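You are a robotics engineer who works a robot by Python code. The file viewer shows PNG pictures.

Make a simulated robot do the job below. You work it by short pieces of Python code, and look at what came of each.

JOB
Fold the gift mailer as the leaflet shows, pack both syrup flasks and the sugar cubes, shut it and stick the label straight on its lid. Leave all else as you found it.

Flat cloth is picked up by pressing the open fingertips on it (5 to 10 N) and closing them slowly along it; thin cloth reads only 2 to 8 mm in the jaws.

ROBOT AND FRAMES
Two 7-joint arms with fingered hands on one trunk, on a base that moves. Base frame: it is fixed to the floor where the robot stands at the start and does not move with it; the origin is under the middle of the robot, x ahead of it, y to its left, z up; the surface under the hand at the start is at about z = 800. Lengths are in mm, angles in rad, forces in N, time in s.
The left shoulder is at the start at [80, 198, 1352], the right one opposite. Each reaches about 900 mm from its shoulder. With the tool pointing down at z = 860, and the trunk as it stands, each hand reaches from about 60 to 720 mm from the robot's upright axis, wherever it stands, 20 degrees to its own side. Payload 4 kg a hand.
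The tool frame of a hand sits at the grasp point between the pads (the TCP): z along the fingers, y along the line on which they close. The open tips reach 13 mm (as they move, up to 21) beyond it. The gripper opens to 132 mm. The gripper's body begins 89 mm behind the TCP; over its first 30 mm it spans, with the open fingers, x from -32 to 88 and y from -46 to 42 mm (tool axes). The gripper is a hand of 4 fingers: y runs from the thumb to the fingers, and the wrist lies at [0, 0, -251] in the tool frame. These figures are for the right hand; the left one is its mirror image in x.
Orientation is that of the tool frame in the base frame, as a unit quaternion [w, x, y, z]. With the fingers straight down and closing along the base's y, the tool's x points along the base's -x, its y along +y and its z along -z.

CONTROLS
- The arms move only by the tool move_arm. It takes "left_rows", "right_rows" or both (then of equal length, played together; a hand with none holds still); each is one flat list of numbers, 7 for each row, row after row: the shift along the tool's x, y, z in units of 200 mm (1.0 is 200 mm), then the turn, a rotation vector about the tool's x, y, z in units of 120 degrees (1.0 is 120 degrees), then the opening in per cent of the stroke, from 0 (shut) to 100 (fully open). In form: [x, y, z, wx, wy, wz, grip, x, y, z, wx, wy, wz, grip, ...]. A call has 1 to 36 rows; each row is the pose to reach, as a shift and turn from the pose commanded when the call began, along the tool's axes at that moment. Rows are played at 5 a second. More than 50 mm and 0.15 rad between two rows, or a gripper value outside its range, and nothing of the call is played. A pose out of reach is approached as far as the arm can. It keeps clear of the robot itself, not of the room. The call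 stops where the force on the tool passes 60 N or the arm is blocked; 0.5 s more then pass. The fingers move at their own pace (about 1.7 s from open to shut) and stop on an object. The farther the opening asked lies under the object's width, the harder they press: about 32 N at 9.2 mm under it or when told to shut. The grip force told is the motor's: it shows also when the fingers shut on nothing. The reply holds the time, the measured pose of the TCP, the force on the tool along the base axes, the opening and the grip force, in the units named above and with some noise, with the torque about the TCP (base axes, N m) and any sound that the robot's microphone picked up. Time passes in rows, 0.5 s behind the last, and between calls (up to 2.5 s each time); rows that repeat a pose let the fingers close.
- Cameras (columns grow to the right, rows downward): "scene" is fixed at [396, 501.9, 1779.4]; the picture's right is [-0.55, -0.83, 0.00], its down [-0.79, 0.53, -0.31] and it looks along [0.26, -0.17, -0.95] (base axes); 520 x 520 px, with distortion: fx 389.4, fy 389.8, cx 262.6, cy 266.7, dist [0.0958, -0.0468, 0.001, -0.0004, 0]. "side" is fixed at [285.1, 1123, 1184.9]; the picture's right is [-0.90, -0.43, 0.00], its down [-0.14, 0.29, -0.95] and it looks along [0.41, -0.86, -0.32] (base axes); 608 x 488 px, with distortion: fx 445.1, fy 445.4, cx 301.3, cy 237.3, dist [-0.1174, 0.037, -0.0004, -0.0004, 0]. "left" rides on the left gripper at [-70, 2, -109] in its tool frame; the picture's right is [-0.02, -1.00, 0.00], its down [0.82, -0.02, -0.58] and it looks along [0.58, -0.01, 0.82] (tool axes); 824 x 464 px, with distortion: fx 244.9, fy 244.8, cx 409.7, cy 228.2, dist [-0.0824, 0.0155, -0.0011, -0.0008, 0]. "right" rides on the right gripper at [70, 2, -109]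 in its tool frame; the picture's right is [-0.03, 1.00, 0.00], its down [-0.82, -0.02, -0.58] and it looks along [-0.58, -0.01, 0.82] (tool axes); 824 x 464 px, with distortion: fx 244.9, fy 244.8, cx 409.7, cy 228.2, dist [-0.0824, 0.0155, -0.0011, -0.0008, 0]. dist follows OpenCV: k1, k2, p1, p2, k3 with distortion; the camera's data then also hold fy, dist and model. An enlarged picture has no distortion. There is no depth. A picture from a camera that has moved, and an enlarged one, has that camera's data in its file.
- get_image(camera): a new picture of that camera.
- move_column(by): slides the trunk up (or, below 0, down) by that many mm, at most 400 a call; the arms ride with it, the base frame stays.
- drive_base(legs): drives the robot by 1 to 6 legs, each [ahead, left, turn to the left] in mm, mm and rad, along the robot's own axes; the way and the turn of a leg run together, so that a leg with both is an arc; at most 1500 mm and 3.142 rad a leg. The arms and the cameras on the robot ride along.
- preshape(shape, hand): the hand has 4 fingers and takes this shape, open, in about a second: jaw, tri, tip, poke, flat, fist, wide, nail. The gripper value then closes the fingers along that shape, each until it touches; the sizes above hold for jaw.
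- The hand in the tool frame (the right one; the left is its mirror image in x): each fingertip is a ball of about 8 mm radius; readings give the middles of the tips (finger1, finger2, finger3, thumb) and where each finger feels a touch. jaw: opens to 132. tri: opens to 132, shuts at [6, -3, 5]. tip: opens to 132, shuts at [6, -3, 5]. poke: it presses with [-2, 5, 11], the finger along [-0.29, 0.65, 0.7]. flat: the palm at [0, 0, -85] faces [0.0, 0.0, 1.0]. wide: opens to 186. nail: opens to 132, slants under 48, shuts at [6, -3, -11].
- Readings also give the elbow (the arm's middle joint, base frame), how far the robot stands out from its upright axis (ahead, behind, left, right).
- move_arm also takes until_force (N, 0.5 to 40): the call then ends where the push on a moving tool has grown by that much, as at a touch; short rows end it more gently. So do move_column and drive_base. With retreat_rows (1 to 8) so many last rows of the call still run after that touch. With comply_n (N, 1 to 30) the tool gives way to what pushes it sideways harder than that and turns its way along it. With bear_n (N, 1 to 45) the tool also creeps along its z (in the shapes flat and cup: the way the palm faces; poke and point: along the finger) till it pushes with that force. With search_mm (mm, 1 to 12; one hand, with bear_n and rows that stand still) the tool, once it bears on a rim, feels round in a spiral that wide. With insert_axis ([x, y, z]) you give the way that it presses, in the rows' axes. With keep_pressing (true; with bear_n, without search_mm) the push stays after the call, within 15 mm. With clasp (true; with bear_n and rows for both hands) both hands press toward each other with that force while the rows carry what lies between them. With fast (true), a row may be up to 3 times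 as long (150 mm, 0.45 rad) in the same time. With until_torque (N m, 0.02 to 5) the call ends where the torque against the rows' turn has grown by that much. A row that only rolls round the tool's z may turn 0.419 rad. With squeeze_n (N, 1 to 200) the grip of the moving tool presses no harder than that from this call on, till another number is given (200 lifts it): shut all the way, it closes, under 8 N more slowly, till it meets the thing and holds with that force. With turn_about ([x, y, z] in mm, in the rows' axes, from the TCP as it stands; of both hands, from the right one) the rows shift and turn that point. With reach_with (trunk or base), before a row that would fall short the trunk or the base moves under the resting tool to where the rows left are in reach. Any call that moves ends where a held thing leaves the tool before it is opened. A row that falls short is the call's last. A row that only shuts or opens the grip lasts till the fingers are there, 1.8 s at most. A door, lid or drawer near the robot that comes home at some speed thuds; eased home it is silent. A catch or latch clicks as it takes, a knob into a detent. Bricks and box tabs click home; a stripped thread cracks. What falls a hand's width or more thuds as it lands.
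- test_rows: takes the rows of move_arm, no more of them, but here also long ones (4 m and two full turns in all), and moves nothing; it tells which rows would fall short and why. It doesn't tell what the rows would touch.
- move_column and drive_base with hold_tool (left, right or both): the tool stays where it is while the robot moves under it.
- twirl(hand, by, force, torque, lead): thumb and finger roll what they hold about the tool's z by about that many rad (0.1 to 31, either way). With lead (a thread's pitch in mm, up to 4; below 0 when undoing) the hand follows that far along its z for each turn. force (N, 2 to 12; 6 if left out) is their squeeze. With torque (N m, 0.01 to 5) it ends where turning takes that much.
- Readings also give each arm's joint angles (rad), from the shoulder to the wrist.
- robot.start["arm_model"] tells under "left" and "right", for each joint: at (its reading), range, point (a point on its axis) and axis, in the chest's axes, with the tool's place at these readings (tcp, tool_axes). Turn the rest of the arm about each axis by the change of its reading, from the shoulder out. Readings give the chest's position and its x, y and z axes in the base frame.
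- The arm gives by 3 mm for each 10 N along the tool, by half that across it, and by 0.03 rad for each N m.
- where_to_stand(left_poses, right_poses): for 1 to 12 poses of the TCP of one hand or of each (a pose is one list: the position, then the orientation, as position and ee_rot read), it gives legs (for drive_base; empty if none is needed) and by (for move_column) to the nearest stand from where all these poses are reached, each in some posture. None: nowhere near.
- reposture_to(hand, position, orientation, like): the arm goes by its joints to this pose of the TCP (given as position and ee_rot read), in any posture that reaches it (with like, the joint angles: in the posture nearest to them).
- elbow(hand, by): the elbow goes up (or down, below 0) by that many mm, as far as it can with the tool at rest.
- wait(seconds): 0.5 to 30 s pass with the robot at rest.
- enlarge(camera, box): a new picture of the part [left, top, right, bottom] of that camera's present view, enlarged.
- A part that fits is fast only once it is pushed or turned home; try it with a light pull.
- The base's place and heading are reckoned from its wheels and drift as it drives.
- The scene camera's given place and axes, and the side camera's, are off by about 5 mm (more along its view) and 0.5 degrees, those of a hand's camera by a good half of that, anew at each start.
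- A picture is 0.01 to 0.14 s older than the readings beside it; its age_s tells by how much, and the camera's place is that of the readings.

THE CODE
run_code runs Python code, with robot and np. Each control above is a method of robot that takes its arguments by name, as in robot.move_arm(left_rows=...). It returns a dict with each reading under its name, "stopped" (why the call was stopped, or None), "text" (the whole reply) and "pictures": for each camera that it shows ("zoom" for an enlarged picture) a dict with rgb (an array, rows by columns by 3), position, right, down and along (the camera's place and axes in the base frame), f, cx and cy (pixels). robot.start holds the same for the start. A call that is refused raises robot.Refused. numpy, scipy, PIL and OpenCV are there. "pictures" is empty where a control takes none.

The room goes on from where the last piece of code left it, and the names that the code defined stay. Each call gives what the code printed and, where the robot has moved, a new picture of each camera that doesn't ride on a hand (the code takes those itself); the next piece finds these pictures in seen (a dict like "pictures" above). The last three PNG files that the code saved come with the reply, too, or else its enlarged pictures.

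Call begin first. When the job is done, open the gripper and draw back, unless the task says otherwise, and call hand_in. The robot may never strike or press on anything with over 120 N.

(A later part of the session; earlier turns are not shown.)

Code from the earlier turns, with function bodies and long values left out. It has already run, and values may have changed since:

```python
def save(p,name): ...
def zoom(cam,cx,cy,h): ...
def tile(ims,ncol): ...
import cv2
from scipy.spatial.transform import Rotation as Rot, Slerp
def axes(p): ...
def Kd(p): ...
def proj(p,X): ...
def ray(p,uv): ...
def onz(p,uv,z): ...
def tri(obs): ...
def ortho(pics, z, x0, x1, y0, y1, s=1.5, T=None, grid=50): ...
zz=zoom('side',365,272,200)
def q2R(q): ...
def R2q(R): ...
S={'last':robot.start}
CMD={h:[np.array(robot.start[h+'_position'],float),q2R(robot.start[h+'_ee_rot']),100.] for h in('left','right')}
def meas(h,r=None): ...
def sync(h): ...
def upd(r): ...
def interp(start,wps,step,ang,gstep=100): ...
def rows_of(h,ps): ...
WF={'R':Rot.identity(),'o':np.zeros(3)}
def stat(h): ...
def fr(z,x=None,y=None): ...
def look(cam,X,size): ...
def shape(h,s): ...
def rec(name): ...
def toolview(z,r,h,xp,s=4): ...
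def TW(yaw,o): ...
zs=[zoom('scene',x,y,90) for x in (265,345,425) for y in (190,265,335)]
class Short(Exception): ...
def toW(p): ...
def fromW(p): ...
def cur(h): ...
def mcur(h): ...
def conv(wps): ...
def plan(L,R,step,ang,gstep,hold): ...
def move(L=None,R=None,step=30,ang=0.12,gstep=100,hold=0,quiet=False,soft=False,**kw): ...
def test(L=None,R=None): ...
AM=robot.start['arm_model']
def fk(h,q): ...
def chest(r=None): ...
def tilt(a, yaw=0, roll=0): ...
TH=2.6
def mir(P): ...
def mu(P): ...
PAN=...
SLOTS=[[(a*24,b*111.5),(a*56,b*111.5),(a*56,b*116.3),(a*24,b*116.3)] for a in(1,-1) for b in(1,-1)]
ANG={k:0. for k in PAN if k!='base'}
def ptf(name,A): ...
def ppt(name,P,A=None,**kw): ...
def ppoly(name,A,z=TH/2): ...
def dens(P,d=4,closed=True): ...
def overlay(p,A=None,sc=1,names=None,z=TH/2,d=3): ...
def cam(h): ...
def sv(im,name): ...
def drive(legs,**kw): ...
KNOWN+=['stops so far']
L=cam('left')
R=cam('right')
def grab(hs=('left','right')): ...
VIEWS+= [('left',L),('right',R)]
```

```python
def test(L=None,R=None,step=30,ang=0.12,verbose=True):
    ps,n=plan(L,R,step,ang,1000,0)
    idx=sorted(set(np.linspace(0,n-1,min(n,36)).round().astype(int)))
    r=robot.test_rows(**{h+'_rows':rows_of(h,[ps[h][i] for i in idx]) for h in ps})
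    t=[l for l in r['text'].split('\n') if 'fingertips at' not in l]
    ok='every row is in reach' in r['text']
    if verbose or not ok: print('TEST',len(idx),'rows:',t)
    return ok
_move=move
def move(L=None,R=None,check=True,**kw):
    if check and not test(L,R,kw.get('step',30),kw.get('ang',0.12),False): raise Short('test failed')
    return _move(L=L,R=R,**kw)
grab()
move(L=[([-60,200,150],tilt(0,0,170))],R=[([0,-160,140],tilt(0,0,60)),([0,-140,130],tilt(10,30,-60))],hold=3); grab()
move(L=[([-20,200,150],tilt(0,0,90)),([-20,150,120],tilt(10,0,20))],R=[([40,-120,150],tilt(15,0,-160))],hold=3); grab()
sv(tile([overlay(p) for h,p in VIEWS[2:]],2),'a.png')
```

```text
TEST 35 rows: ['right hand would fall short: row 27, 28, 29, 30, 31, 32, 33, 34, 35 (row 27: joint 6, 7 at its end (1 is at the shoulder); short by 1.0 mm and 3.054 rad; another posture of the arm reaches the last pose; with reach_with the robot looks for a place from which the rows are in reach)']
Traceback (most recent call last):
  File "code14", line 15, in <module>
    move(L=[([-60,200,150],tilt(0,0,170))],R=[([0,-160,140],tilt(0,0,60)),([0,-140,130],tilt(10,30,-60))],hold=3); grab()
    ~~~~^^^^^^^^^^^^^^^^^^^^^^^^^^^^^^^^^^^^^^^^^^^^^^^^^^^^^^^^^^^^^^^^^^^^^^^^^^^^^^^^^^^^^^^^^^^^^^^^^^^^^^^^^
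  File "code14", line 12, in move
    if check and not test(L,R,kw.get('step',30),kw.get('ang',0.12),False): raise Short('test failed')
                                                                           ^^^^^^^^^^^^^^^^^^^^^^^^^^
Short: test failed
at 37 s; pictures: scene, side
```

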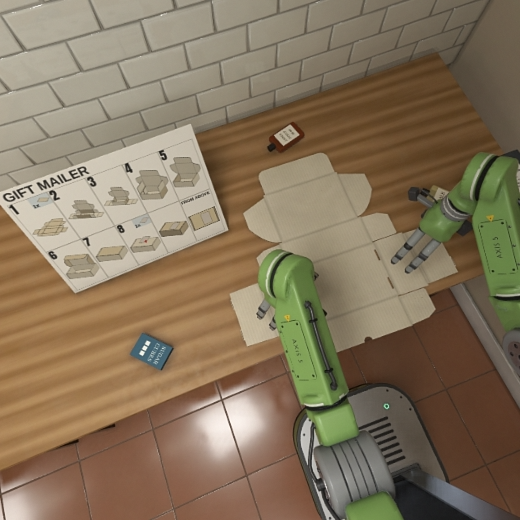

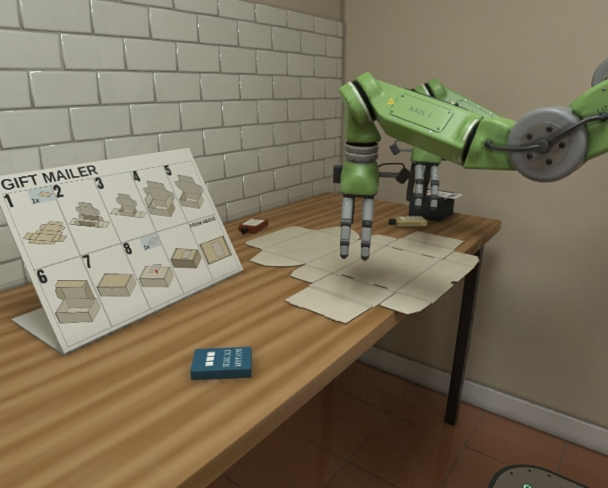

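```python
def rows_of(h,ps):
    p0,R0,_=CMD[h]; rows=[]; prev=np.zeros(3)
    for p,R,g in ps:
        rv=(R0.inv()*R).as_rotvec(); n=np.linalg.norm(rv)
        if n>1e-6:
            alt=rv*(1-2*np.pi/n)
            if np.linalg.norm(alt-prev)<np.linalg.norm(rv-prev): rv=alt
        prev=rv
        rows+=list(R0.inv().apply(p-p0)/200)+list(rv/np.radians(120))+[float(np.clip(g,0,100))]
    return [float(x) for x in rows]
def ori(h,camdir,t=0,tdir=0):
    # fingers down, camera side toward heading camdir (deg ccw from +u); then fingers tilted by t toward heading tdir
    c=np.array([np.cos(np.radians(camdir)),np.sin(np.radians(camdir)),0]); R=fr([0,0,-1],x=(c if h=='right' else -c))
    d=np.array([np.cos(np.radians(tdir)),np.sin(np.radians(tdir)),0])
    return Rot.from_rotvec(np.cross(d,[0,0,1.])*np.radians(t))*R
oL=lambda *a:ori('left',*a); oR=lambda *a:ori('right',*a)
print(oL(0,30,0).as_matrix())
def _move(L=None,R=None,step=30,ang=0.12,gstep=100,hold=0,quiet=False,soft=False,**kw):
    ps,n=plan(L,R,step,ang,gstep,hold); i=0
    while i<n:
        j=i+1
        while j<n and j-i<36 and all((CMD[h][1].inv()*ps[h][j][1]).magnitude()<2.9 for h in ps): j+=1
        a={h+'_rows':rows_of(h,ps[h][i:j]) for h in ps}
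        r=upd(robot.move_arm(**a,**kw))
        extra=[l for l in r['text'].split('\n') if not any(l.startswith(k) for k in KNOWN)]
        short='out of reach' in r['text']
        for h in ps:
            e=ps[h][j-1]; CMD[h]=[e[0].copy(),e[1],e[2]]
            if r['stopped'] or short or any(k in kw for k in('bear_n','comply_n')): sync(h)
        if extra or r['stopped']: print('  >>',r['stopped'],'|',extra)
        if short or (r['stopped'] and not any(k in kw for k in('until_force','until_torque'))):
            for h in ps: stat(h)
            if not soft: raise Short('move ended early')
        if r['stopped'] or short: break
        i=j
    if not quiet:
        for h in ps: stat(h)
    return r
move(L=[([-60,200,150],oL(-170))],R=[([0,-160,140],oR(120)),([0,-140,130],oR(-100,10,30))],hold=3); grab()
move(L=[([-20,200,150],oL(-90)),([-20,150,120],oL(-20,10,0))],R=[([40,-120,150],oR(-20,15,0))],hold=3); grab()
sv(tile([overlay(p) for h,p in VIEWS[2:]],2),'a.png')
```

```text
[[-0.87  0.    0.5 ]
 [ 0.    1.    0.  ]
 [-0.5   0.   -0.87]]
L p [-61.61 200.21 149.1 ] err [-1.61  0.21 -0.9 ] aerr 0.004 F [-0.19 -0.05  0.  ] w 132.1 gf 0.0 q [ 0.01 -0.41  1.21  1.12  0.96 -2.47 -0.45]
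R p [   0.35 -140.06  129.5 ] err [ 0.35 -0.06 -0.5 ] aerr 0.002 F [-0.56  0.17 -0.4 ] w 132.1 gf 0.2 q [-0.09 -0.1   0.69  1.39  2.39  2.28 -0.54]
L p [-20.16 150.33 119.1 ] err [-0.16  0.33 -0.9 ] aerr 0.007 F [-0.29 -0.07  0.1 ] w 132.1 gf 0.0 q [-0.12 -0.53  1.46  0.79  0.58 -1.88  1.93]
R p [  39.87 -120.1   151.1 ] err [-0.13 -0.1   1.1 ] aerr 0.006 F [-0.46  0.61  0.6 ] w 132.1 gf 0.0 q [-0.19 -0.08  0.84  1.22  2.36  2.12 -1.77]
at 51 s; pictures: scene, side, a.png
```

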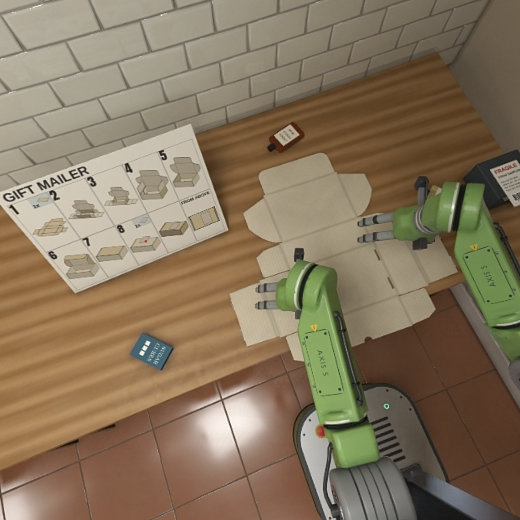

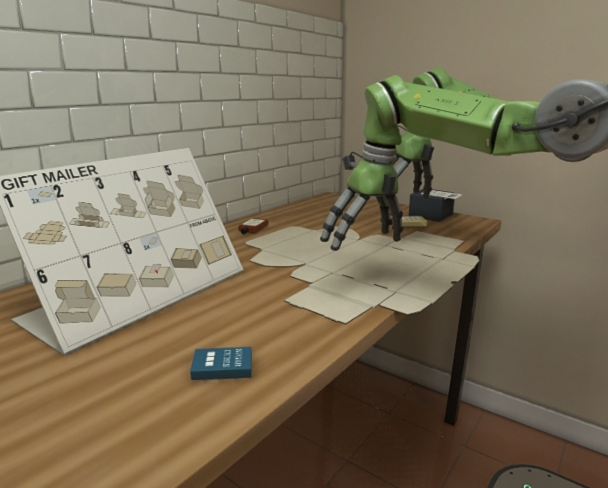

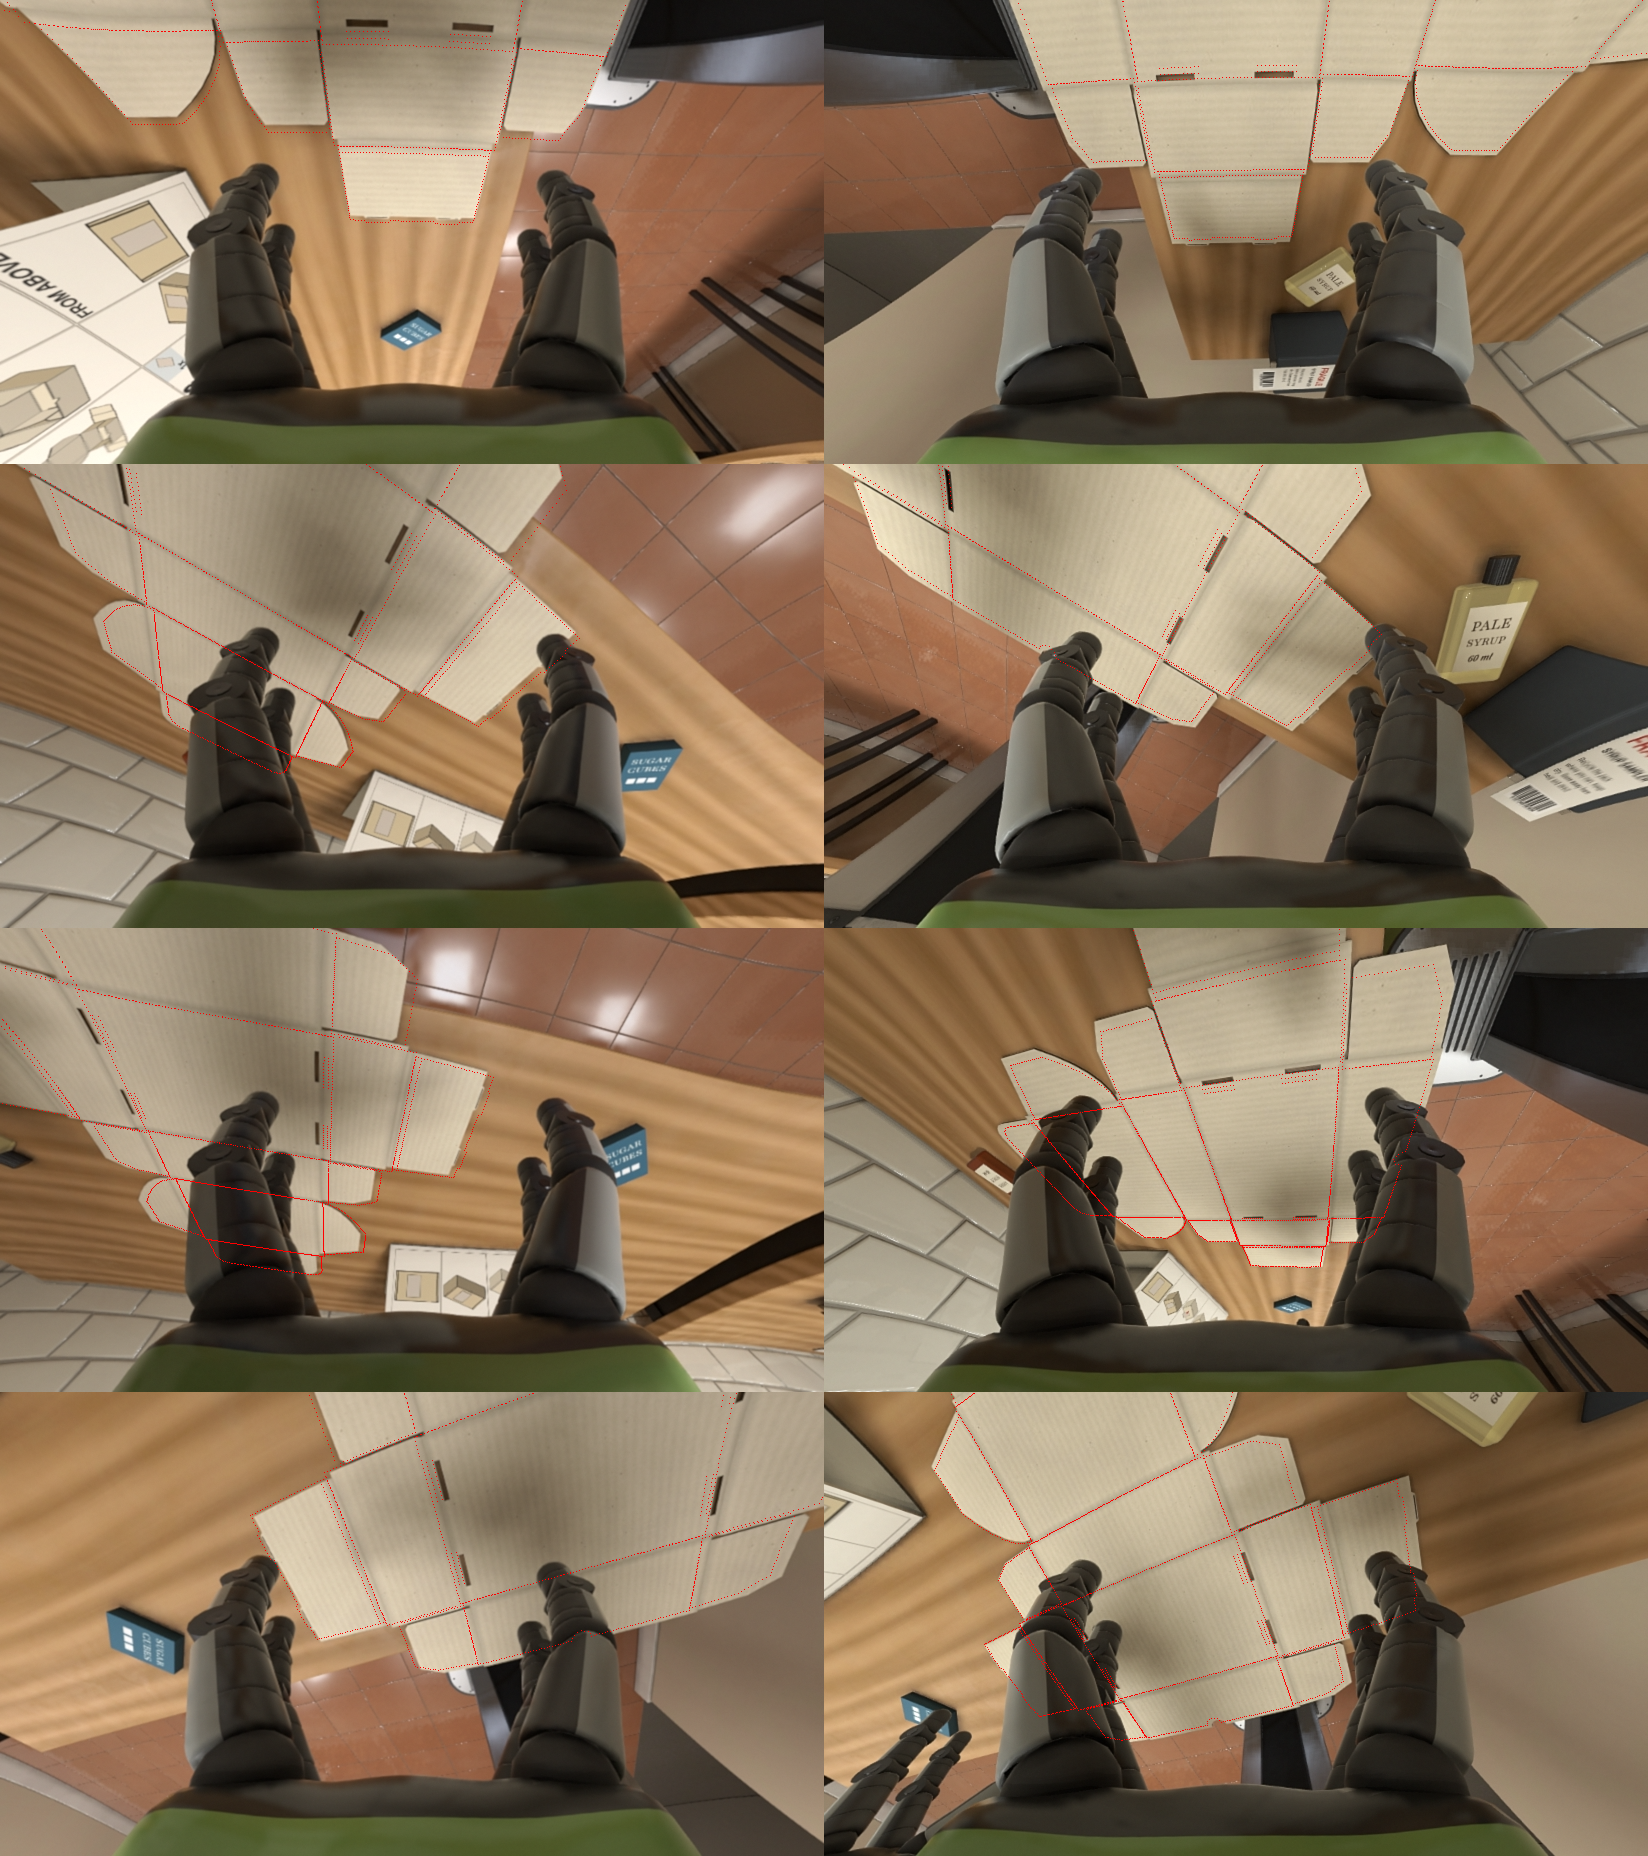

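```python
from scipy.optimize import least_squares
from scipy.ndimage import map_coordinates, gaussian_filter
def inpoly(P,q): return cv2.pointPolygonTest(np.array(P,np.float32),(float(q[0]),float(q[1])),False)>=0
OUT=[]
for n,(par,hp,od,P) in PAN.items():
    for i in range(len(P)):
        a,b=np.array(P[i],float),np.array(P[(i+1)%len(P)],float); Ln=np.linalg.norm(b-a)
        if Ln<12: continue
        t=(b-a)/Ln; nn=np.array([t[1],-t[0]])
        if inpoly(P,(a+b)/2+nn*0.5): nn=-nn
        for s in np.arange(5,Ln-4,5):
            q=a+t*s
            if any(inpoly(PAN[m][3],q+nn*d) for m in PAN for d in(1,4,9,14)): continue
            OUT.append((q,nn))
OP=np.array([[q[0],q[1],TH] for q,n in OUT]);ON=np.array([[n[0],n[1],0] for q,n in OUT]);print(len(OP))
def adj(p,c):
    # camera correction c (6) in camera axes
    M=axes(p); q=dict(p); q['position']=np.array(p['position'])+M.T@c[:3]
    M2=Rot.from_rotvec(c[3:]/1000).as_matrix()@M; q['right'],q['down'],q['along']=M2; return q
def blankW(P,b):
    return Rot.from_euler('z',b[2],degrees=True).apply(P*[1+b[4]/1000,1+b[4]/1000,1])+[b[0],b[1],b[3]]
def handmask(p):
    im=p['rgb'].astype(float); g=cv2.GaussianBlur(im,(0,0),1.5); m=(g.max(2)<95)|((np.abs(g[...,0]-g[...,2])<14)&(g.max(2)<190))
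    m[385:]=True
    return cv2.dilate(m.astype(np.uint8),np.ones((5,5)))>0
def findedges(p,Pw,Nw,rng,mask=None):
    uv=proj(p,Pw); n=proj(p,Pw+Nw*1.0)-uv
    tv=proj(p,Pw+np.cross([0,0,1.],Nw))-uv; nn=np.stack([tv[:,1],-tv[:,0]],1); nn/=np.linalg.norm(nn,axis=1)[:,None]; nn*=np.sign((nn*n).sum(1))[:,None]
    H,W=p['rgb'].shape[:2]; B=gaussian_filter(p['rgb'][...,2].astype(float),0.6)
    ss=np.arange(-rng,rng+.01,0.25); res=[]
    for i in range(len(uv)):
        if not np.all(np.isfinite(uv[i])) or not(rng+3<uv[i,0]<W-rng-3 and rng+3<uv[i,1]<H-rng-3): continue
        pts=uv[i]+ss[:,None]*nn[i]
        if mask is not None and mask[pts[:,1].astype(int),pts[:,0].astype(int)].any(): continue
        v=map_coordinates(B,[pts[:,1],pts[:,0]],order=1); g=-np.gradient(gaussian_filter(v,2)); k=g.argmax()
        if g[k]*4<12 or k in(0,len(ss)-1): continue
        res.append((i,pts[k],nn[i]))
    return res
ALL=[(h,p,handmask(p)) for h,p in VIEWS]
x=np.zeros(5+12); x[1]=-5
def campar(x,h): return x[5:11] if h=='left' else x[11:17]
for it,rng in enumerate((14,8,5,3,3)):
    obs=[]
    for h,p,m in ALL:
        q=adj(p,campar(x,h)); Pw=toW(blankW(OP,x[:5])); Nw=WF['R'].apply(ON)
        e=findedges(q,Pw,Nw,rng,m); obs.append((h,p,np.array([a for a,b,c in e]),np.array([b for a,b,c in e]),np.array([c for a,b,c in e])))
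    def f(x):
        r=[((proj(adj(p,campar(x,h)),toW(blankW(OP[i],x[:5])))-uv)*nn).sum(1) for h,p,i,uv,nn in obs]
        pri=np.concatenate([x[5:8]/2.5,x[8:11]/5,x[11:14]/2.5,x[14:17]/5,[x[4]/8]])*1.0
        return np.concatenate(r+[pri])
    s=least_squares(f,x,loss='soft_l1',f_scale=0.7); x=s.x; print(it,len(s.fun),np.median(np.abs(s.fun)),x)
XC=x.copy()
```

```text
346
0 1410 0.35981225433674197 [-2.97 -7.48  0.12  1.58  2.87  2.31 -0.06 -0.2   2.75  0.23  0.96 -0.06  2.1   3.34 -1.14 -1.79 -2.68]
1 1477 0.28570505792083334 [-2.98 -7.49  0.12  1.76  2.78  2.23 -0.03 -0.32  2.94  0.02  0.96 -0.09  2.14  3.23 -0.98 -1.73 -2.81]
2 1501 0.26605706379226923 [-3.   -7.48  0.12  1.92  2.76  2.21  0.01 -0.43  3.13 -0.04  0.91 -0.11  2.21  3.11 -0.93 -1.76 -2.73]
3 1540 0.26836866683236626 [-2.99 -7.49  0.12  1.87  2.74  2.18 -0.04 -0.41  3.21 -0.08  0.83 -0.13  2.15  3.15 -0.85 -1.86 -2.72]
4 1540 0.2564085813072629 [-3.   -7.48  0.12  1.86  2.77  2.2  -0.03 -0.39  3.17 -0.04  0.83 -0.12  2.15  3.15 -0.86 -1.82 -2.7 ]
at 51 s; pictures: none, as the robot has not moved
```

```python
WF['o']=toW([XC[0],XC[1],XC[3]]); WF['R']=WF['R']*Rot.from_euler('z',XC[2],degrees=True)
k=1+XC[4]/1000
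PAN={n:(a,None if b is None else (b[0]*k,b[1]*k),c,[(u*k,v*k) for u,v in P]) for n,(a,b,c,P) in PAN.items()}
SLOTS=[[(u*k,v*k) for u,v in s] for s in SLOTS]; OP[:,:2]*=k
CAL={'left':XC[5:11],'right':XC[11:17]}
zside=[zz]+[zoom('side',x_,y_,110) for x_,y_ in((300,275),(420,265))]
for name,pics in(('scene',zs),('side',zside)):
    c=np.zeros(6)
    ms=[]
    for p in pics:
        m=handmask(p); m[385:]=False; im=p['rgb'].astype(int); m|=cv2.dilate((im[...,1]>im[...,0]+8).astype(np.uint8),np.ones((9,9)))>0; ms.append(None)
    for rng in(26,14,6,4):
        obs=[]
        for p,m in zip(pics,ms):
            e=findedges(adj(p,c),toW(OP),WF['R'].apply(ON),rng,m)
            if e: obs.append((p,np.array([a for a,b,c_ in e]),np.array([b for a,b,c_ in e]),np.array([c_ for a,b,c_ in e])))
        def f(c): return np.concatenate([((proj(adj(p,c),toW(OP[i]))-uv)*nn).sum(1) for p,i,uv,nn in obs]+[c[:3]/3,c[3:]/4])
        s=least_squares(f,c,loss='cauchy',f_scale=1.0 if rng<10 else 5); c=s.x; print(name,len(s.fun),np.median(np.abs(s.fun)),c)
    CAL[name]=c
def cam(h): return adj(robot.get_image(camera=h)['pictures'][h],CAL[h])
_look=look
def look(c,X,size): return adj(_look(c,toW(np.array(X,float)),size),CAL[c])
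def mark(im,p,pts,sc=1,col=(0,255,255)):
    im=np.ascontiguousarray(im)
    for uv in proj(p,np.array(pts)):
        if np.all(np.isfinite(uv)): cv2.circle(im,(int(round(uv[0]*sc)),int(round(uv[1]*sc))),2,col,-1)
    return im
def tipsW(h):
    p,R=meas(h); return p+R.apply(np.array(S['last'][h+'_fingertips']))
a=look('scene',[40,0,0],620);b=look('side',[40,0,60],420)
tp=np.vstack([tipsW('left'),tipsW('right')])
sv(tile([mark(overlay(a,sc=1.5),a,tp,1.5),mark(overlay(b,sc=1.5),b,tp,1.5)],2),'a.png')
```

```text
scene 366 0.35585050858492795 [ 5.35 -0.53 -4.5   0.5  -1.56  0.62]
scene 390 0.281921342470726 [ 5.78 -0.51 -4.52  0.47 -1.14  0.47]
scene 403 0.22551729388517894 [ 8.19 -0.31 -4.56  0.23  0.98  0.42]
scene 404 0.2333899969508375 [ 8.47 -0.25 -4.58  0.17  1.21  0.4 ]
side 659 0.22522191321310836 [ 7.09  0.12  4.24 -5.25 -1.16 -0.48]
side 693 0.1896527549381462 [ 7.48  0.43  4.92 -5.5  -0.88 -0.46]
side 686 0.17496474640771426 [ 7.58  0.21  4.86 -5.28 -0.78 -0.69]
side 685 0.24189576533219295 [ 7.53  0.24  4.84 -5.31 -0.82 -0.66]
at 51 s; pictures: a.png
```

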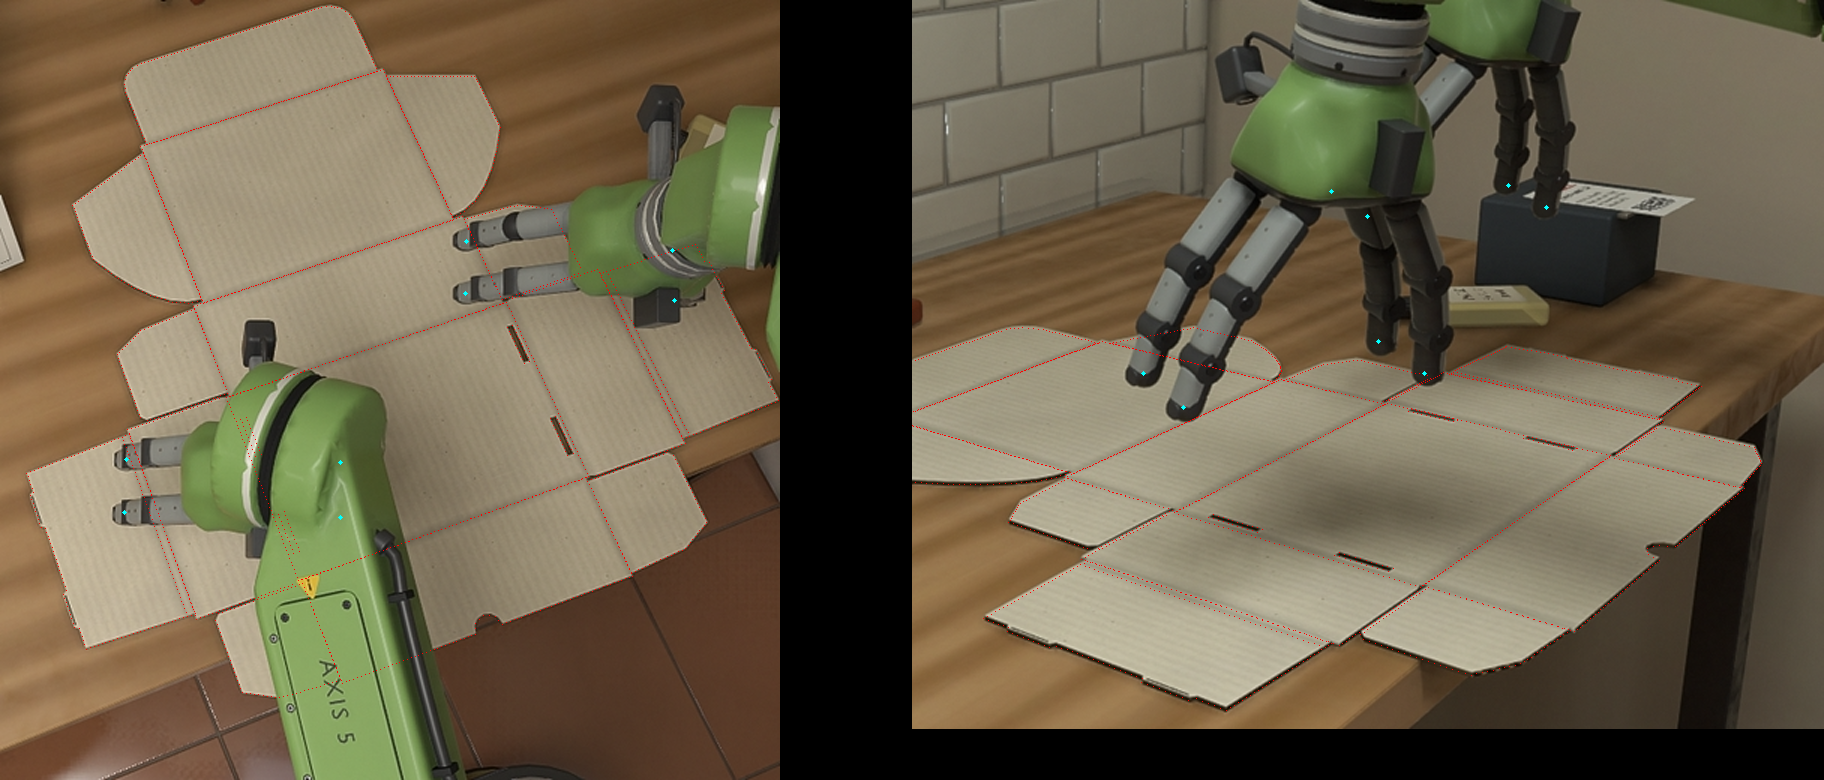

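```python
FP={'jaw':([0,30,100],[[(37,-38.5),(22.5,-7.5),(5.5,5.7)],[(52,-43),(43,-10),(27.5,5.2)],[(60,-46),(72,-14),(74,5)]]),
    'nail':([0,25,36,100],[[(48,-41),(27.5,-14),(4.5,-11)],[(59,-47),(41,-17),(22.5,-11)],[(63,-50),(49,-18),(31,-10)],[(60,-46),(69,-14),(70,6)]])}
SH={'left':'jaw','right':'jaw'}
def shape(h,s):
    r=upd(robot.preshape(shape=s,hand=h)); CMD[h][2]=100.; SH[h]=s; return r
def fprof(sh,g):
    gs,P=FP[sh]; P=np.array(P,float); return np.array([[np.interp(g,gs,P[:,i,j]) for j in(0,1)] for i in range(3)])
def hand_spheres(h,g,sh=None):
    sh=sh or SH[h]; J=np.vstack([[30,-86],fprof(sh,g)]); out=[];lab=[]
    for sx in(1,-1):
        for sy in(1,-1):
            for k,(r,n) in enumerate(((10.5,6),(9.5,5),(8.5,3))):
                for t in np.arange(n)/n:
                    y,z=J[k]+(J[k+1]-J[k])*t; out.append((18*sx,sy*y,z,r)); lab.append(('prox','mid','dist')[k]+('+' if sy>0 else '-'))
            out.append((18*sx,sy*J[3][0],J[3][1],7.5)); lab.append('tip'+('+' if sy>0 else '-'))
    for x in(-18,0,18):
        for y in(-31,-15,0,15,31):
            for z in(-103,-120,-135): out.append((x,y,z,15.5)); lab.append('body')
    c=1 if h=='right' else -1
    for z in(-105,-125): out.append((-c*40,0,z,11)); lab.append('block')
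    for x,z,r in((45,-120,9),(60,-120,10),(75,-117,17),(80,-128,15),(70,-145,6),(50,-152,6)): out.append((c*x,2,z,r)); lab.append('cam')
    for z,r in((-160,38),(-185,38),(-215,48),(-251,55)): out.append((0,0,z,r)); lab.append('wrist')
    return np.array(out,float),lab
def spheresW(h,p,R,g,sh=None,arm=True):
    s,lab=hand_spheres(h,g,sh); C=R.apply(s[:,:3])+p; r=s[:,3]
    if arm:
        c,Rc=chest(); sho=fromW(Rc.apply(AM[h]['point'][1])+c); w=C[-1]; d=sho-w; d[2]=0; d/=np.linalg.norm(d); d[2]=-0.25
        C=np.vstack([C]+[w+d*t for t in(50,100,150,200,250)]); r=np.concatenate([r,[50]*5]); lab=lab+['arm']*5
    return C,r,lab
def pdist(name,A,C):
    R,t=ptf(name,A); q=R.inv().apply(C-t); P=np.array(PAN[name][3]); a=P;b=np.roll(P,-1,0); e=b-a
    w=q[:,None,:2]-a[None]; s=np.clip((w*e).sum(2)/(e*e).sum(1),0,1); d2=np.linalg.norm(w-s[...,None]*e,axis=2).min(1)
    cr=((a[None,:,1]>q[:,None,1])!=(b[None,:,1]>q[:,None,1]))&(q[:,None,0]<a[None,:,0]+e[None,:,0]*(q[:,None,1]-a[None,:,1])/np.where(e[:,1]==0,1e-9,e[:,1])[None])
    ins=cr.sum(1)%2==1; d2[ins]=0
    return np.hypot(d2,np.maximum(np.abs(q[:,2]-TH/2)-TH/2,0))
def tabled(C): 
    du=np.maximum((-108-C[:,1]*0.033)-C[:,0],0); dz=np.maximum(C[:,2],0)+np.maximum(-35-C[:,2],0); return np.where((du==0)&(dz==0),np.minimum(C[:,2],0),np.hypot(du,dz))
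def clear(L=None,R=None,A=None,lim=6,shL=None,shR=None,**kw):
    A=dict(A or ANG,**kw); Hs={}; out=[]
    for h,w,sh in(('left',L,shL),('right',R,shR)):
        own=w is not None
        w=w or cur(h); Hs[h]=spheresW(h,np.array(w[0],float),w[1],w[2] if len(w)>2 and w[2] is not None else CMD[h][2],sh)
        if not own: continue
        C,r,lab=Hs[h]; lab=np.array(lab)
        for n in list(PAN)+['table']:
            d=(tabled(C) if n=='table' else pdist(n,A,C))-r
            for l in sorted(set(lab[d<lim])): out.append('%s.%s-%s %.0f'%(h[0].upper(),l,n,d[lab==l].min()))
    (C1,r1,l1),(C2,r2,l2)=Hs['left'],Hs['right']; D=np.linalg.norm(C1[:,None]-C2[None],axis=2)-r1[:,None]-r2[None]; i,j=np.unravel_index(D.argmin(),D.shape)
    if D.min()<30: out.append('HANDS %s-%s %.0f'%(l1[i],l2[j],D.min()))
    return out
def tipat(h,P,R,g,side,xo=0,sh=None):
    # TCP so that the (mid)point of the tips on side (+1/-1 of tool y) lies at P
    t=fprof(sh or SH[h],g)[2]; return np.array(P,float)-R.apply([xo,side*t[0],t[1]])
def rx(a): return Rot.from_euler('x',a,degrees=True)
def ry(a): return Rot.from_euler('y',a,degrees=True)
def rz(a): return Rot.from_euler('z',a,degrees=True)
# plan: front wall
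HL=([5,55,13+TH],oL(0),30)
print(oR(-90).as_matrix())
def fw(a,v=-70,rad=62,g=45,off=7.5):
    t=np.interp(a,[-20,0,60,110,140],[45,42,15,0,0]); R=rx(12)*oR(-90,t,0)
    P=ppt('F',[-76.7-rad,v,-off],F=a); side=1 if R.apply([0,1,0])[0]<0 else -1
    return (tipat('right',P,R,g,side),R,g)
for a in(-10,0,20,40,60,80,100,120,135): 
    w=fw(a); print(a,w[0],clear(L=HL,R=w,F=max(a,0)))
```

```text
[[ 0. -1.  0.]
 [-1.  0.  0.]
 [ 0. -0. -1.]]
-10 [-112.6   -76.14   10.75] ['L.dist+-base 4', 'L.dist--base 4', 'L.tip+-base 0', 'L.tip--base 0', 'L.tip+-table 3', 'L.tip--table 3', 'R.dist+-F 2', 'R.mid+-F -2']
0 [-114.31  -76.01   20.77] ['L.dist+-base 4', 'L.dist--base 4', 'L.tip+-base 0', 'L.tip--base 0', 'L.tip+-table 3', 'L.tip--table 3', 'R.dist+-F -8', 'R.mid+-F -4', 'R.tip+-F -4']
20 [-109.36  -75.14   38.42] ['L.dist+-base 4', 'L.dist--base 4', 'L.tip+-base 0', 'L.tip--base 0', 'L.tip+-table 3', 'L.tip--table 3', 'R.dist+-F -5', 'R.mid+-F -2', 'R.tip+-F -4']
40 [-97.73 -74.15  53.92] ['L.dist+-base 4', 'L.dist--base 4', 'L.tip+-base 0', 'L.tip--base 0', 'L.tip+-table 3', 'L.tip--table 3', 'R.dist+-F -3', 'R.mid+-F 2', 'R.tip+-F -3']
60 [-80.47 -73.05  64.94] ['L.dist+-base 4', 'L.dist--base 4', 'L.tip+-base 0', 'L.tip--base 0', 'L.tip+-table 3', 'L.tip--table 3', 'R.dist+-F -0', 'R.mid+-F 6', 'R.tip+-F -2']
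80 [-59.95 -72.28  71.53] ['L.dist+-base 4', 'L.dist--base 4', 'L.tip+-base 0', 'L.tip--base 0', 'L.tip+-table 3', 'L.tip--table 3', 'R.dist+-F 2', 'R.tip+-F -1']
100 [-37.47 -71.48  70.83] ['L.dist+-base 4', 'L.dist--base 4', 'L.tip+-base 0', 'L.tip--base 0', 'L.tip+-table 3', 'L.tip--table 3', 'R.dist+-F 3', 'R.tip+-F -1']
120 [-15.87 -71.07  64.43] ['L.dist+-base 4', 'L.dist--base 4', 'L.tip+-base 0', 'L.tip--base 0', 'L.tip+-table 3', 'L.tip--table 3', 'R.dist+-F 3', 'R.tip+-F -2']
135 [ -1.64 -71.07  56.4 ] ['L.dist+-base 4', 'L.dist--base 4', 'L.tip+-base 0', 'L.tip--base 0', 'L.mid+-F -4', 'L.mid--F 0', 'L.prox+-F -1', 'L.prox--F 0', 'L.mid+-eFL 4', 'L.tip+-table 3', 'L.tip--table 3', 'R.dist+-F 3', 'R.tip+-F -3']
at 51 s; pictures: none, as the robot has not moved
```

```python
def view(X=(30,0,50),s1=520,s2=380,A=None,ov=True,name='a.png',sc=1.5):
    a=look('scene',X,s1);b=look('side',X,s2); S['va'],S['vb']=a,b
    if ov: sv(tile([overlay(a,A,sc=sc),overlay(b,A,sc=sc)],2),name)
    else: sv(tile([cv2.resize(i['rgb'],None,fx=sc,fy=sc,interpolation=cv2.INTER_CUBIC) for i in(a,b)],2),name)
w0=fw(-14); pre=(w0[0]+[-45,0,0],w0[1],w0[2])
move(R=[([-60,-150,150],oR(-90,20,0),45),(pre[0]+[0,-20,60],pre[1],45)])
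move(L=[([12,60,60],oL(0),30),([12,60,28],None,None)])
r=move(L=[([12,60,8],None,None)],step=3,until_force=3); print(r['text'])
```

```text
R p [-156.1   -99.08   68.14] err [ 0.31 -2.89  1.25] aerr 0.005 F [0.39 0.51 0.5 ] w 59.2 gf 0.1 q [-0.5  -0.81  0.24  2.09  2.61  0.9   0.48]
L p [11.34 59.96 26.94] err [-0.66 -0.04 -1.06] aerr 0.004 F [-0.8 -0.1 -0.2] w 38.4 gf 0.0 q [-0.31  0.05  1.03  0.35  0.52 -1.71  2.4 ]
  >> stopped in row 6 (left hand): the force on the tool changed by as much as was asked; the commanded pose now lies on the row's line, as far along as the tool got | ["stopped in row 6 (left hand): the force on the tool changed by as much as was asked; the commanded pose now lies on the row's line, as far along as the tool got"]
L p [12.75 58.87 15.84] err [0. 0. 0.] aerr 0.000 F [-0.73 -0.39  1.  ] w 38.9 gf 0.0 q [-0.31  0.07  0.99  0.34  0.51 -1.68  2.39]
time_s: 58.6
left_position: [529.4, 225.5, 817.7]
left_ee_rot: [0.001, 0.122, 0.993, 0.001]
left_contact_force: [-0.8, -0.2, 1.0]
left_torque: [-0.01, 0.01, 0.02]
left_width: 38.9
left_grip_force: 0.0
left_shape: jaw
left_fingertips: [[-17.9, 26.6, 5.0], [18.5, 27.7, 4.7], [18.0, -28.2, 4.8], [-19.9, -27.6, 5.7]]
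left_joint angles: [-0.309, 0.072, 0.986, 0.344, 0.506, -1.676, 2.386]
left_elbow: [275.0, 379.9, 1157.3]
right_position: [327.4, 113.4, 868.7]
right_ee_rot: [0.305, -0.535, 0.753, -0.233]
right_contact_force: [0.4, -0.1, 0.3]
right_torque: [-0.01, 0.01, 0.03]
right_width: 59.2
right_grip_force: 0.1
right_shape: jaw
right_fingertips: [[17.9, 37.2, 5.5], [-18.5, 36.9, 5.5], [-17.7, -36.5, 4.7], [18.4, -37.0, 4.7]]
right_joint angles: [-0.496, -0.808, 0.239, 2.089, 2.611, 0.899, 0.48]
right_elbow: [-143.0, 48.2, 1099.8]
left joints allow a turn about the tool's z of: [5.411, -0.698]
trunk travel left (down, up): [-785.0, 55.0]
robot x, y, heading: [4.5, 299.1, -0.246]
stands out: [625.0, 275.0, 282.0, 350.0]
chest position: [2.8, 300.8, 1375.8]
chest axes: [[0.9705, -0.2409, -0.0015], [0.2409, 0.9705, 0.0005], [0.0013, -0.0008, 1.0]]
stops so far: 1
stopped in row 6 (left hand): the force on the tool changed by as much as was asked; the commanded pose now lies on the row's line, as far along as the tool got
at 59 s; pictures: scene, side
```

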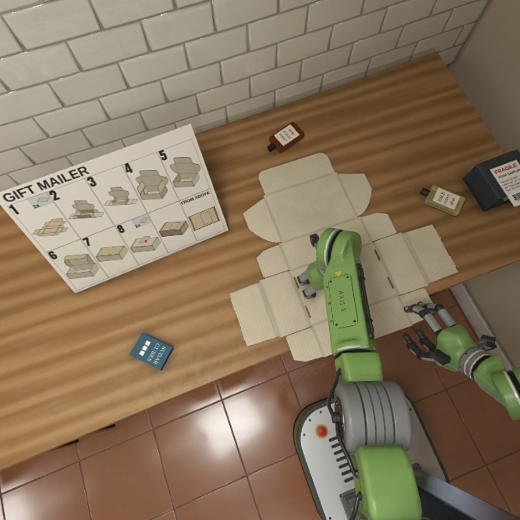

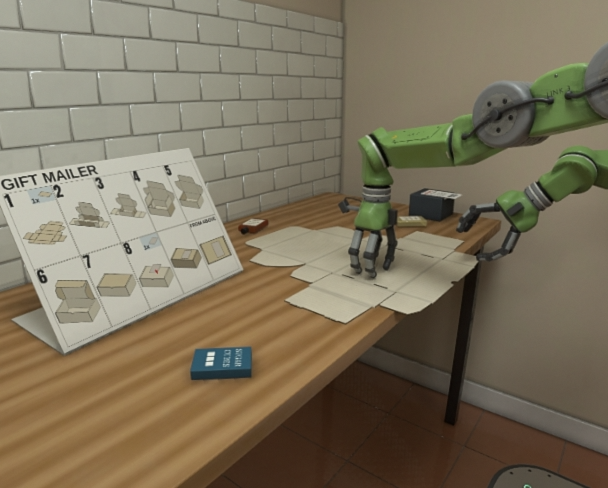

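```python
def press(h,n=16,rows=6):
    kw={('L' if h=='left' else 'R'):[(None,None,None)]}
    return move(**kw,hold=rows,bear_n=n,keep_pressing=True,check=False)
def mf(h,t=1.0):
    r=upd(robot.wait(seconds=t)); return WF['R'].inv().apply(r.get(h+'_mean force',r[h+'_contact_force']))
press('left',16)
move(R=[pre],step=20); move(R=[w0],step=15)
print('F0',mf('right'))
for a in(0,10,20,30):
    move(R=[fw(b) for b in (a-5,a)],quiet=True); print(a,mf('right'),mf('left',0.5))
view(A=dict(ANG,F=32),X=(-40,0,40),s1=450,s2=300)
```

```text
>> None | ['left_still pressing with: 16', 'left_touch: [[-17.7, 27.0, 13.7], [18.7, 26.5, 14.2], [18.8, -28.1, 14.0], -]']
L p [12.84 59.72 14.24] err [0. 0. 0.] aerr 0.000 F [-2.11  0.61 15.5 ] w 40.1 gf 0.0 q [-0.31  0.08  0.98  0.34  0.5  -1.67  2.38]
  >> None | ['left_still pressing with: 16', 'left_touch: [[-18.3, 27.1, 13.7], [19.7, 26.6, 14.5], [19.8, -28.0, 14.2], [-17.0, -30.8, 13.9]]']
R p [-154.96  -77.66    7.04] err [ 1.46 -1.47  0.15] aerr 0.005 F [0.17 0.15 0.7 ] w 59.2 gf 0.1 q [-0.63 -0.68  0.16  1.89  2.46  0.8   0.77]
  >> None | ['left_still pressing with: 16', 'left_touch: [[-17.2, 27.2, 14.7], [19.4, 27.3, 14.3], [19.2, -27.5, 14.4], -]']
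R p [-110.04  -78.81    6.14] err [ 1.37 -2.61 -0.75] aerr 0.003 F [-0.51 -0.02  0.5 ] w 59.2 gf 0.0 q [-0.47 -0.59  0.19  1.82  2.64  0.78  0.51]
F0 [-0.14 -0.2   0.  ]
  >> None | ['left_still pressing with: 16', 'left_touch: [[-18.2, 28.3, 13.8], [19.4, 26.8, 14.1], [18.3, -27.3, 14.2], [-13.9, -29.5, 14.1]]', 'right_touch: [-, [-19.3, 43.7, -16.4], -, -]']
0 [-1.1  -0.29 -1.71] [-3.01  0.53 16.26]
  >> None | ['left_still pressing with: 16', 'left_touch: [[-16.8, 27.0, 14.3], [18.6, 27.7, 14.6], [19.0, -27.1, 13.7], -]', 'right_touch: [-, [-19.1, 43.2, -13.6], -, -]']
10 [-0.76 -0.02 -3.3 ] [-3.57  0.66 16.73]
  >> None | ['left_still pressing with: 16', 'left_touch: [-, [19.1, 27.3, 13.9], [18.3, -27.1, 14.1], -]', 'right_touch: [-, [-20.3, 38.3, -4.1], -, -]']
20 [-0.65 -1.31 -4.69] [-2.38 -0.51 15.8 ]
  >> None | ['left_still pressing with: 16', 'left_touch: [[-17.5, 27.1, 14.1], [19.1, 27.1, 14.5], [18.9, -27.2, 14.7], -]', 'right_touch: [-, [-19.7, 33.6, 1.9], -, -]']
30 [-0.64 -0.81 -5.63] [-2.76 -0.34 16.6 ]
at 74 s; pictures: scene, side, a.png
```

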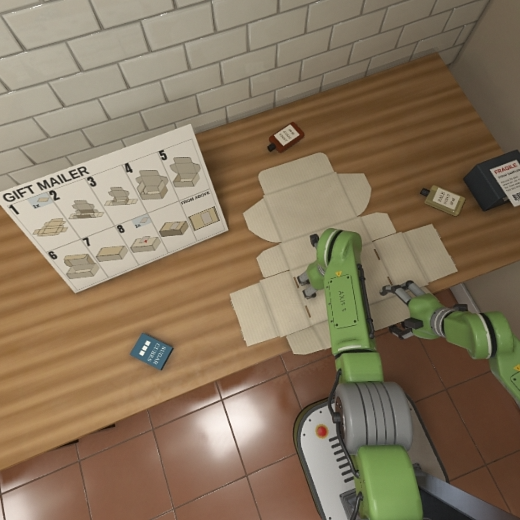

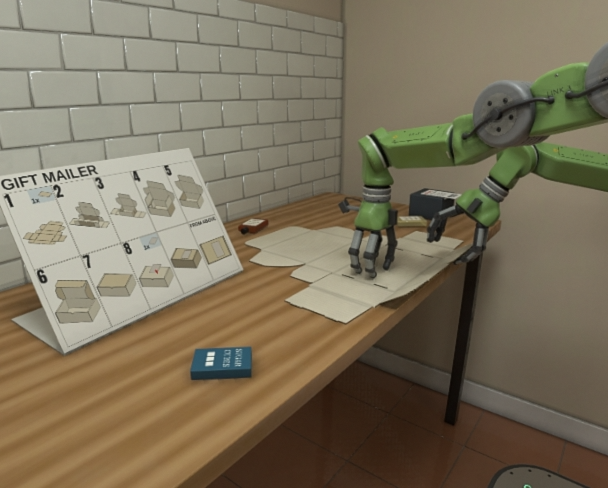

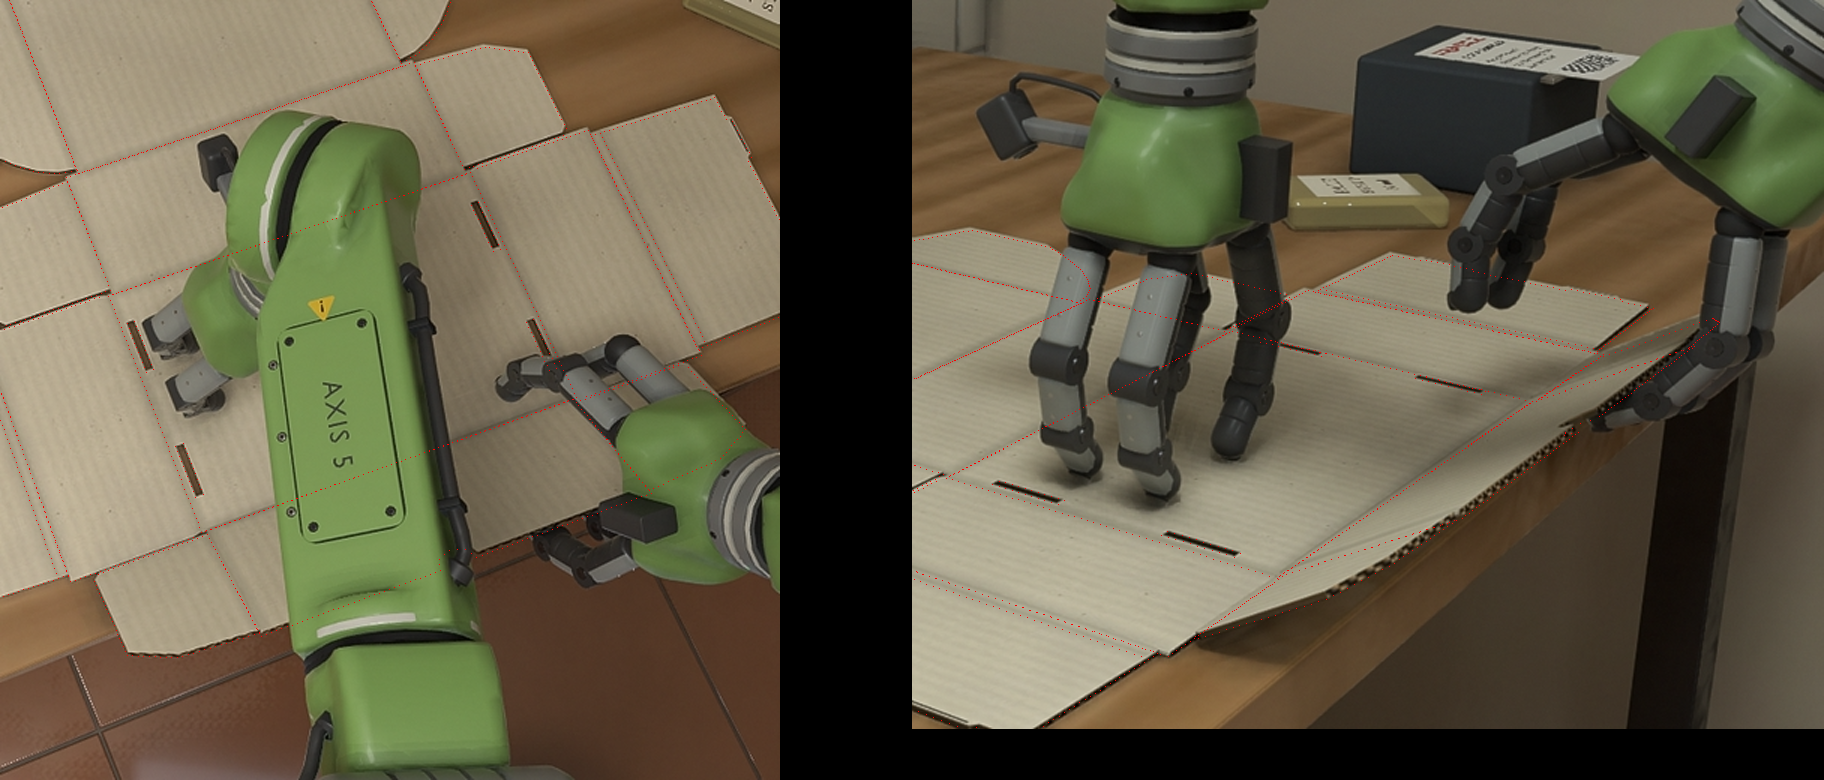

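```python
KNOWN+=['left_still','right_still','left_touch','right_touch']
press('left',22,3)
for a in(45,60,75,90,105):
    move(R=[fw(b) for b in (a-10,a-5,a)],quiet=True); print(a,mf('right',.5),S['last'].get('right_touch'))
view(A=dict(ANG,F=105),X=(-40,0,40),s1=450,s2=300)
for a in(95,85,75,65,55):
    move(R=[fw(b) for b in (a+5,a)],quiet=True); print(a,mf('right',.5),S['last'].get('right_touch'))
view(A=dict(ANG,F=70),X=(-40,0,40),s1=450,s2=300,name='b.png')
```

```text
L p [12.36 59.6  14.44] err [0. 0. 0.] aerr 0.000 F [-4.51 -0.51 22.  ] w 39.9 gf 0.1 q [-0.3   0.09  0.97  0.34  0.5  -1.67  2.38]
45 [-1.8  -0.93 -4.44] [None, [-19.0, 32.4, 2.2], None, None]
60 [-2.5  -0.47 -3.61] [None, [-19.0, 32.2, 3.6], None, None]
75 [-2.97 -0.77 -2.35] [None, [-19.4, 32.1, 4.8], None, None]
90 [-3.74 -0.52 -1.37] [[18.2, 31.6, 5.9], [-19.1, 30.7, 5.3], None, None]
105 [-3.64  0.08 -0.13] [[18.6, 31.4, 6.7], [-17.0, 30.8, 6.3], None, None]
95 [-1.67  0.17  0.93] [[17.7, 30.4, 5.1], [-17.6, 31.1, 6.7], None, None]
85 [-1.14 -0.14 -0.22] [[17.8, 30.2, 5.1], [-18.7, 30.5, 5.3], None, None]
75 [-0.54  0.03 -0.35] [None, [-19.4, 29.6, 4.7], None, None]
65 [-0.03  0.07  0.46] None
55 [ 0.39 -0.23 -0.02] None
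at 90 s; pictures: scene, side, a.png, b.png
```

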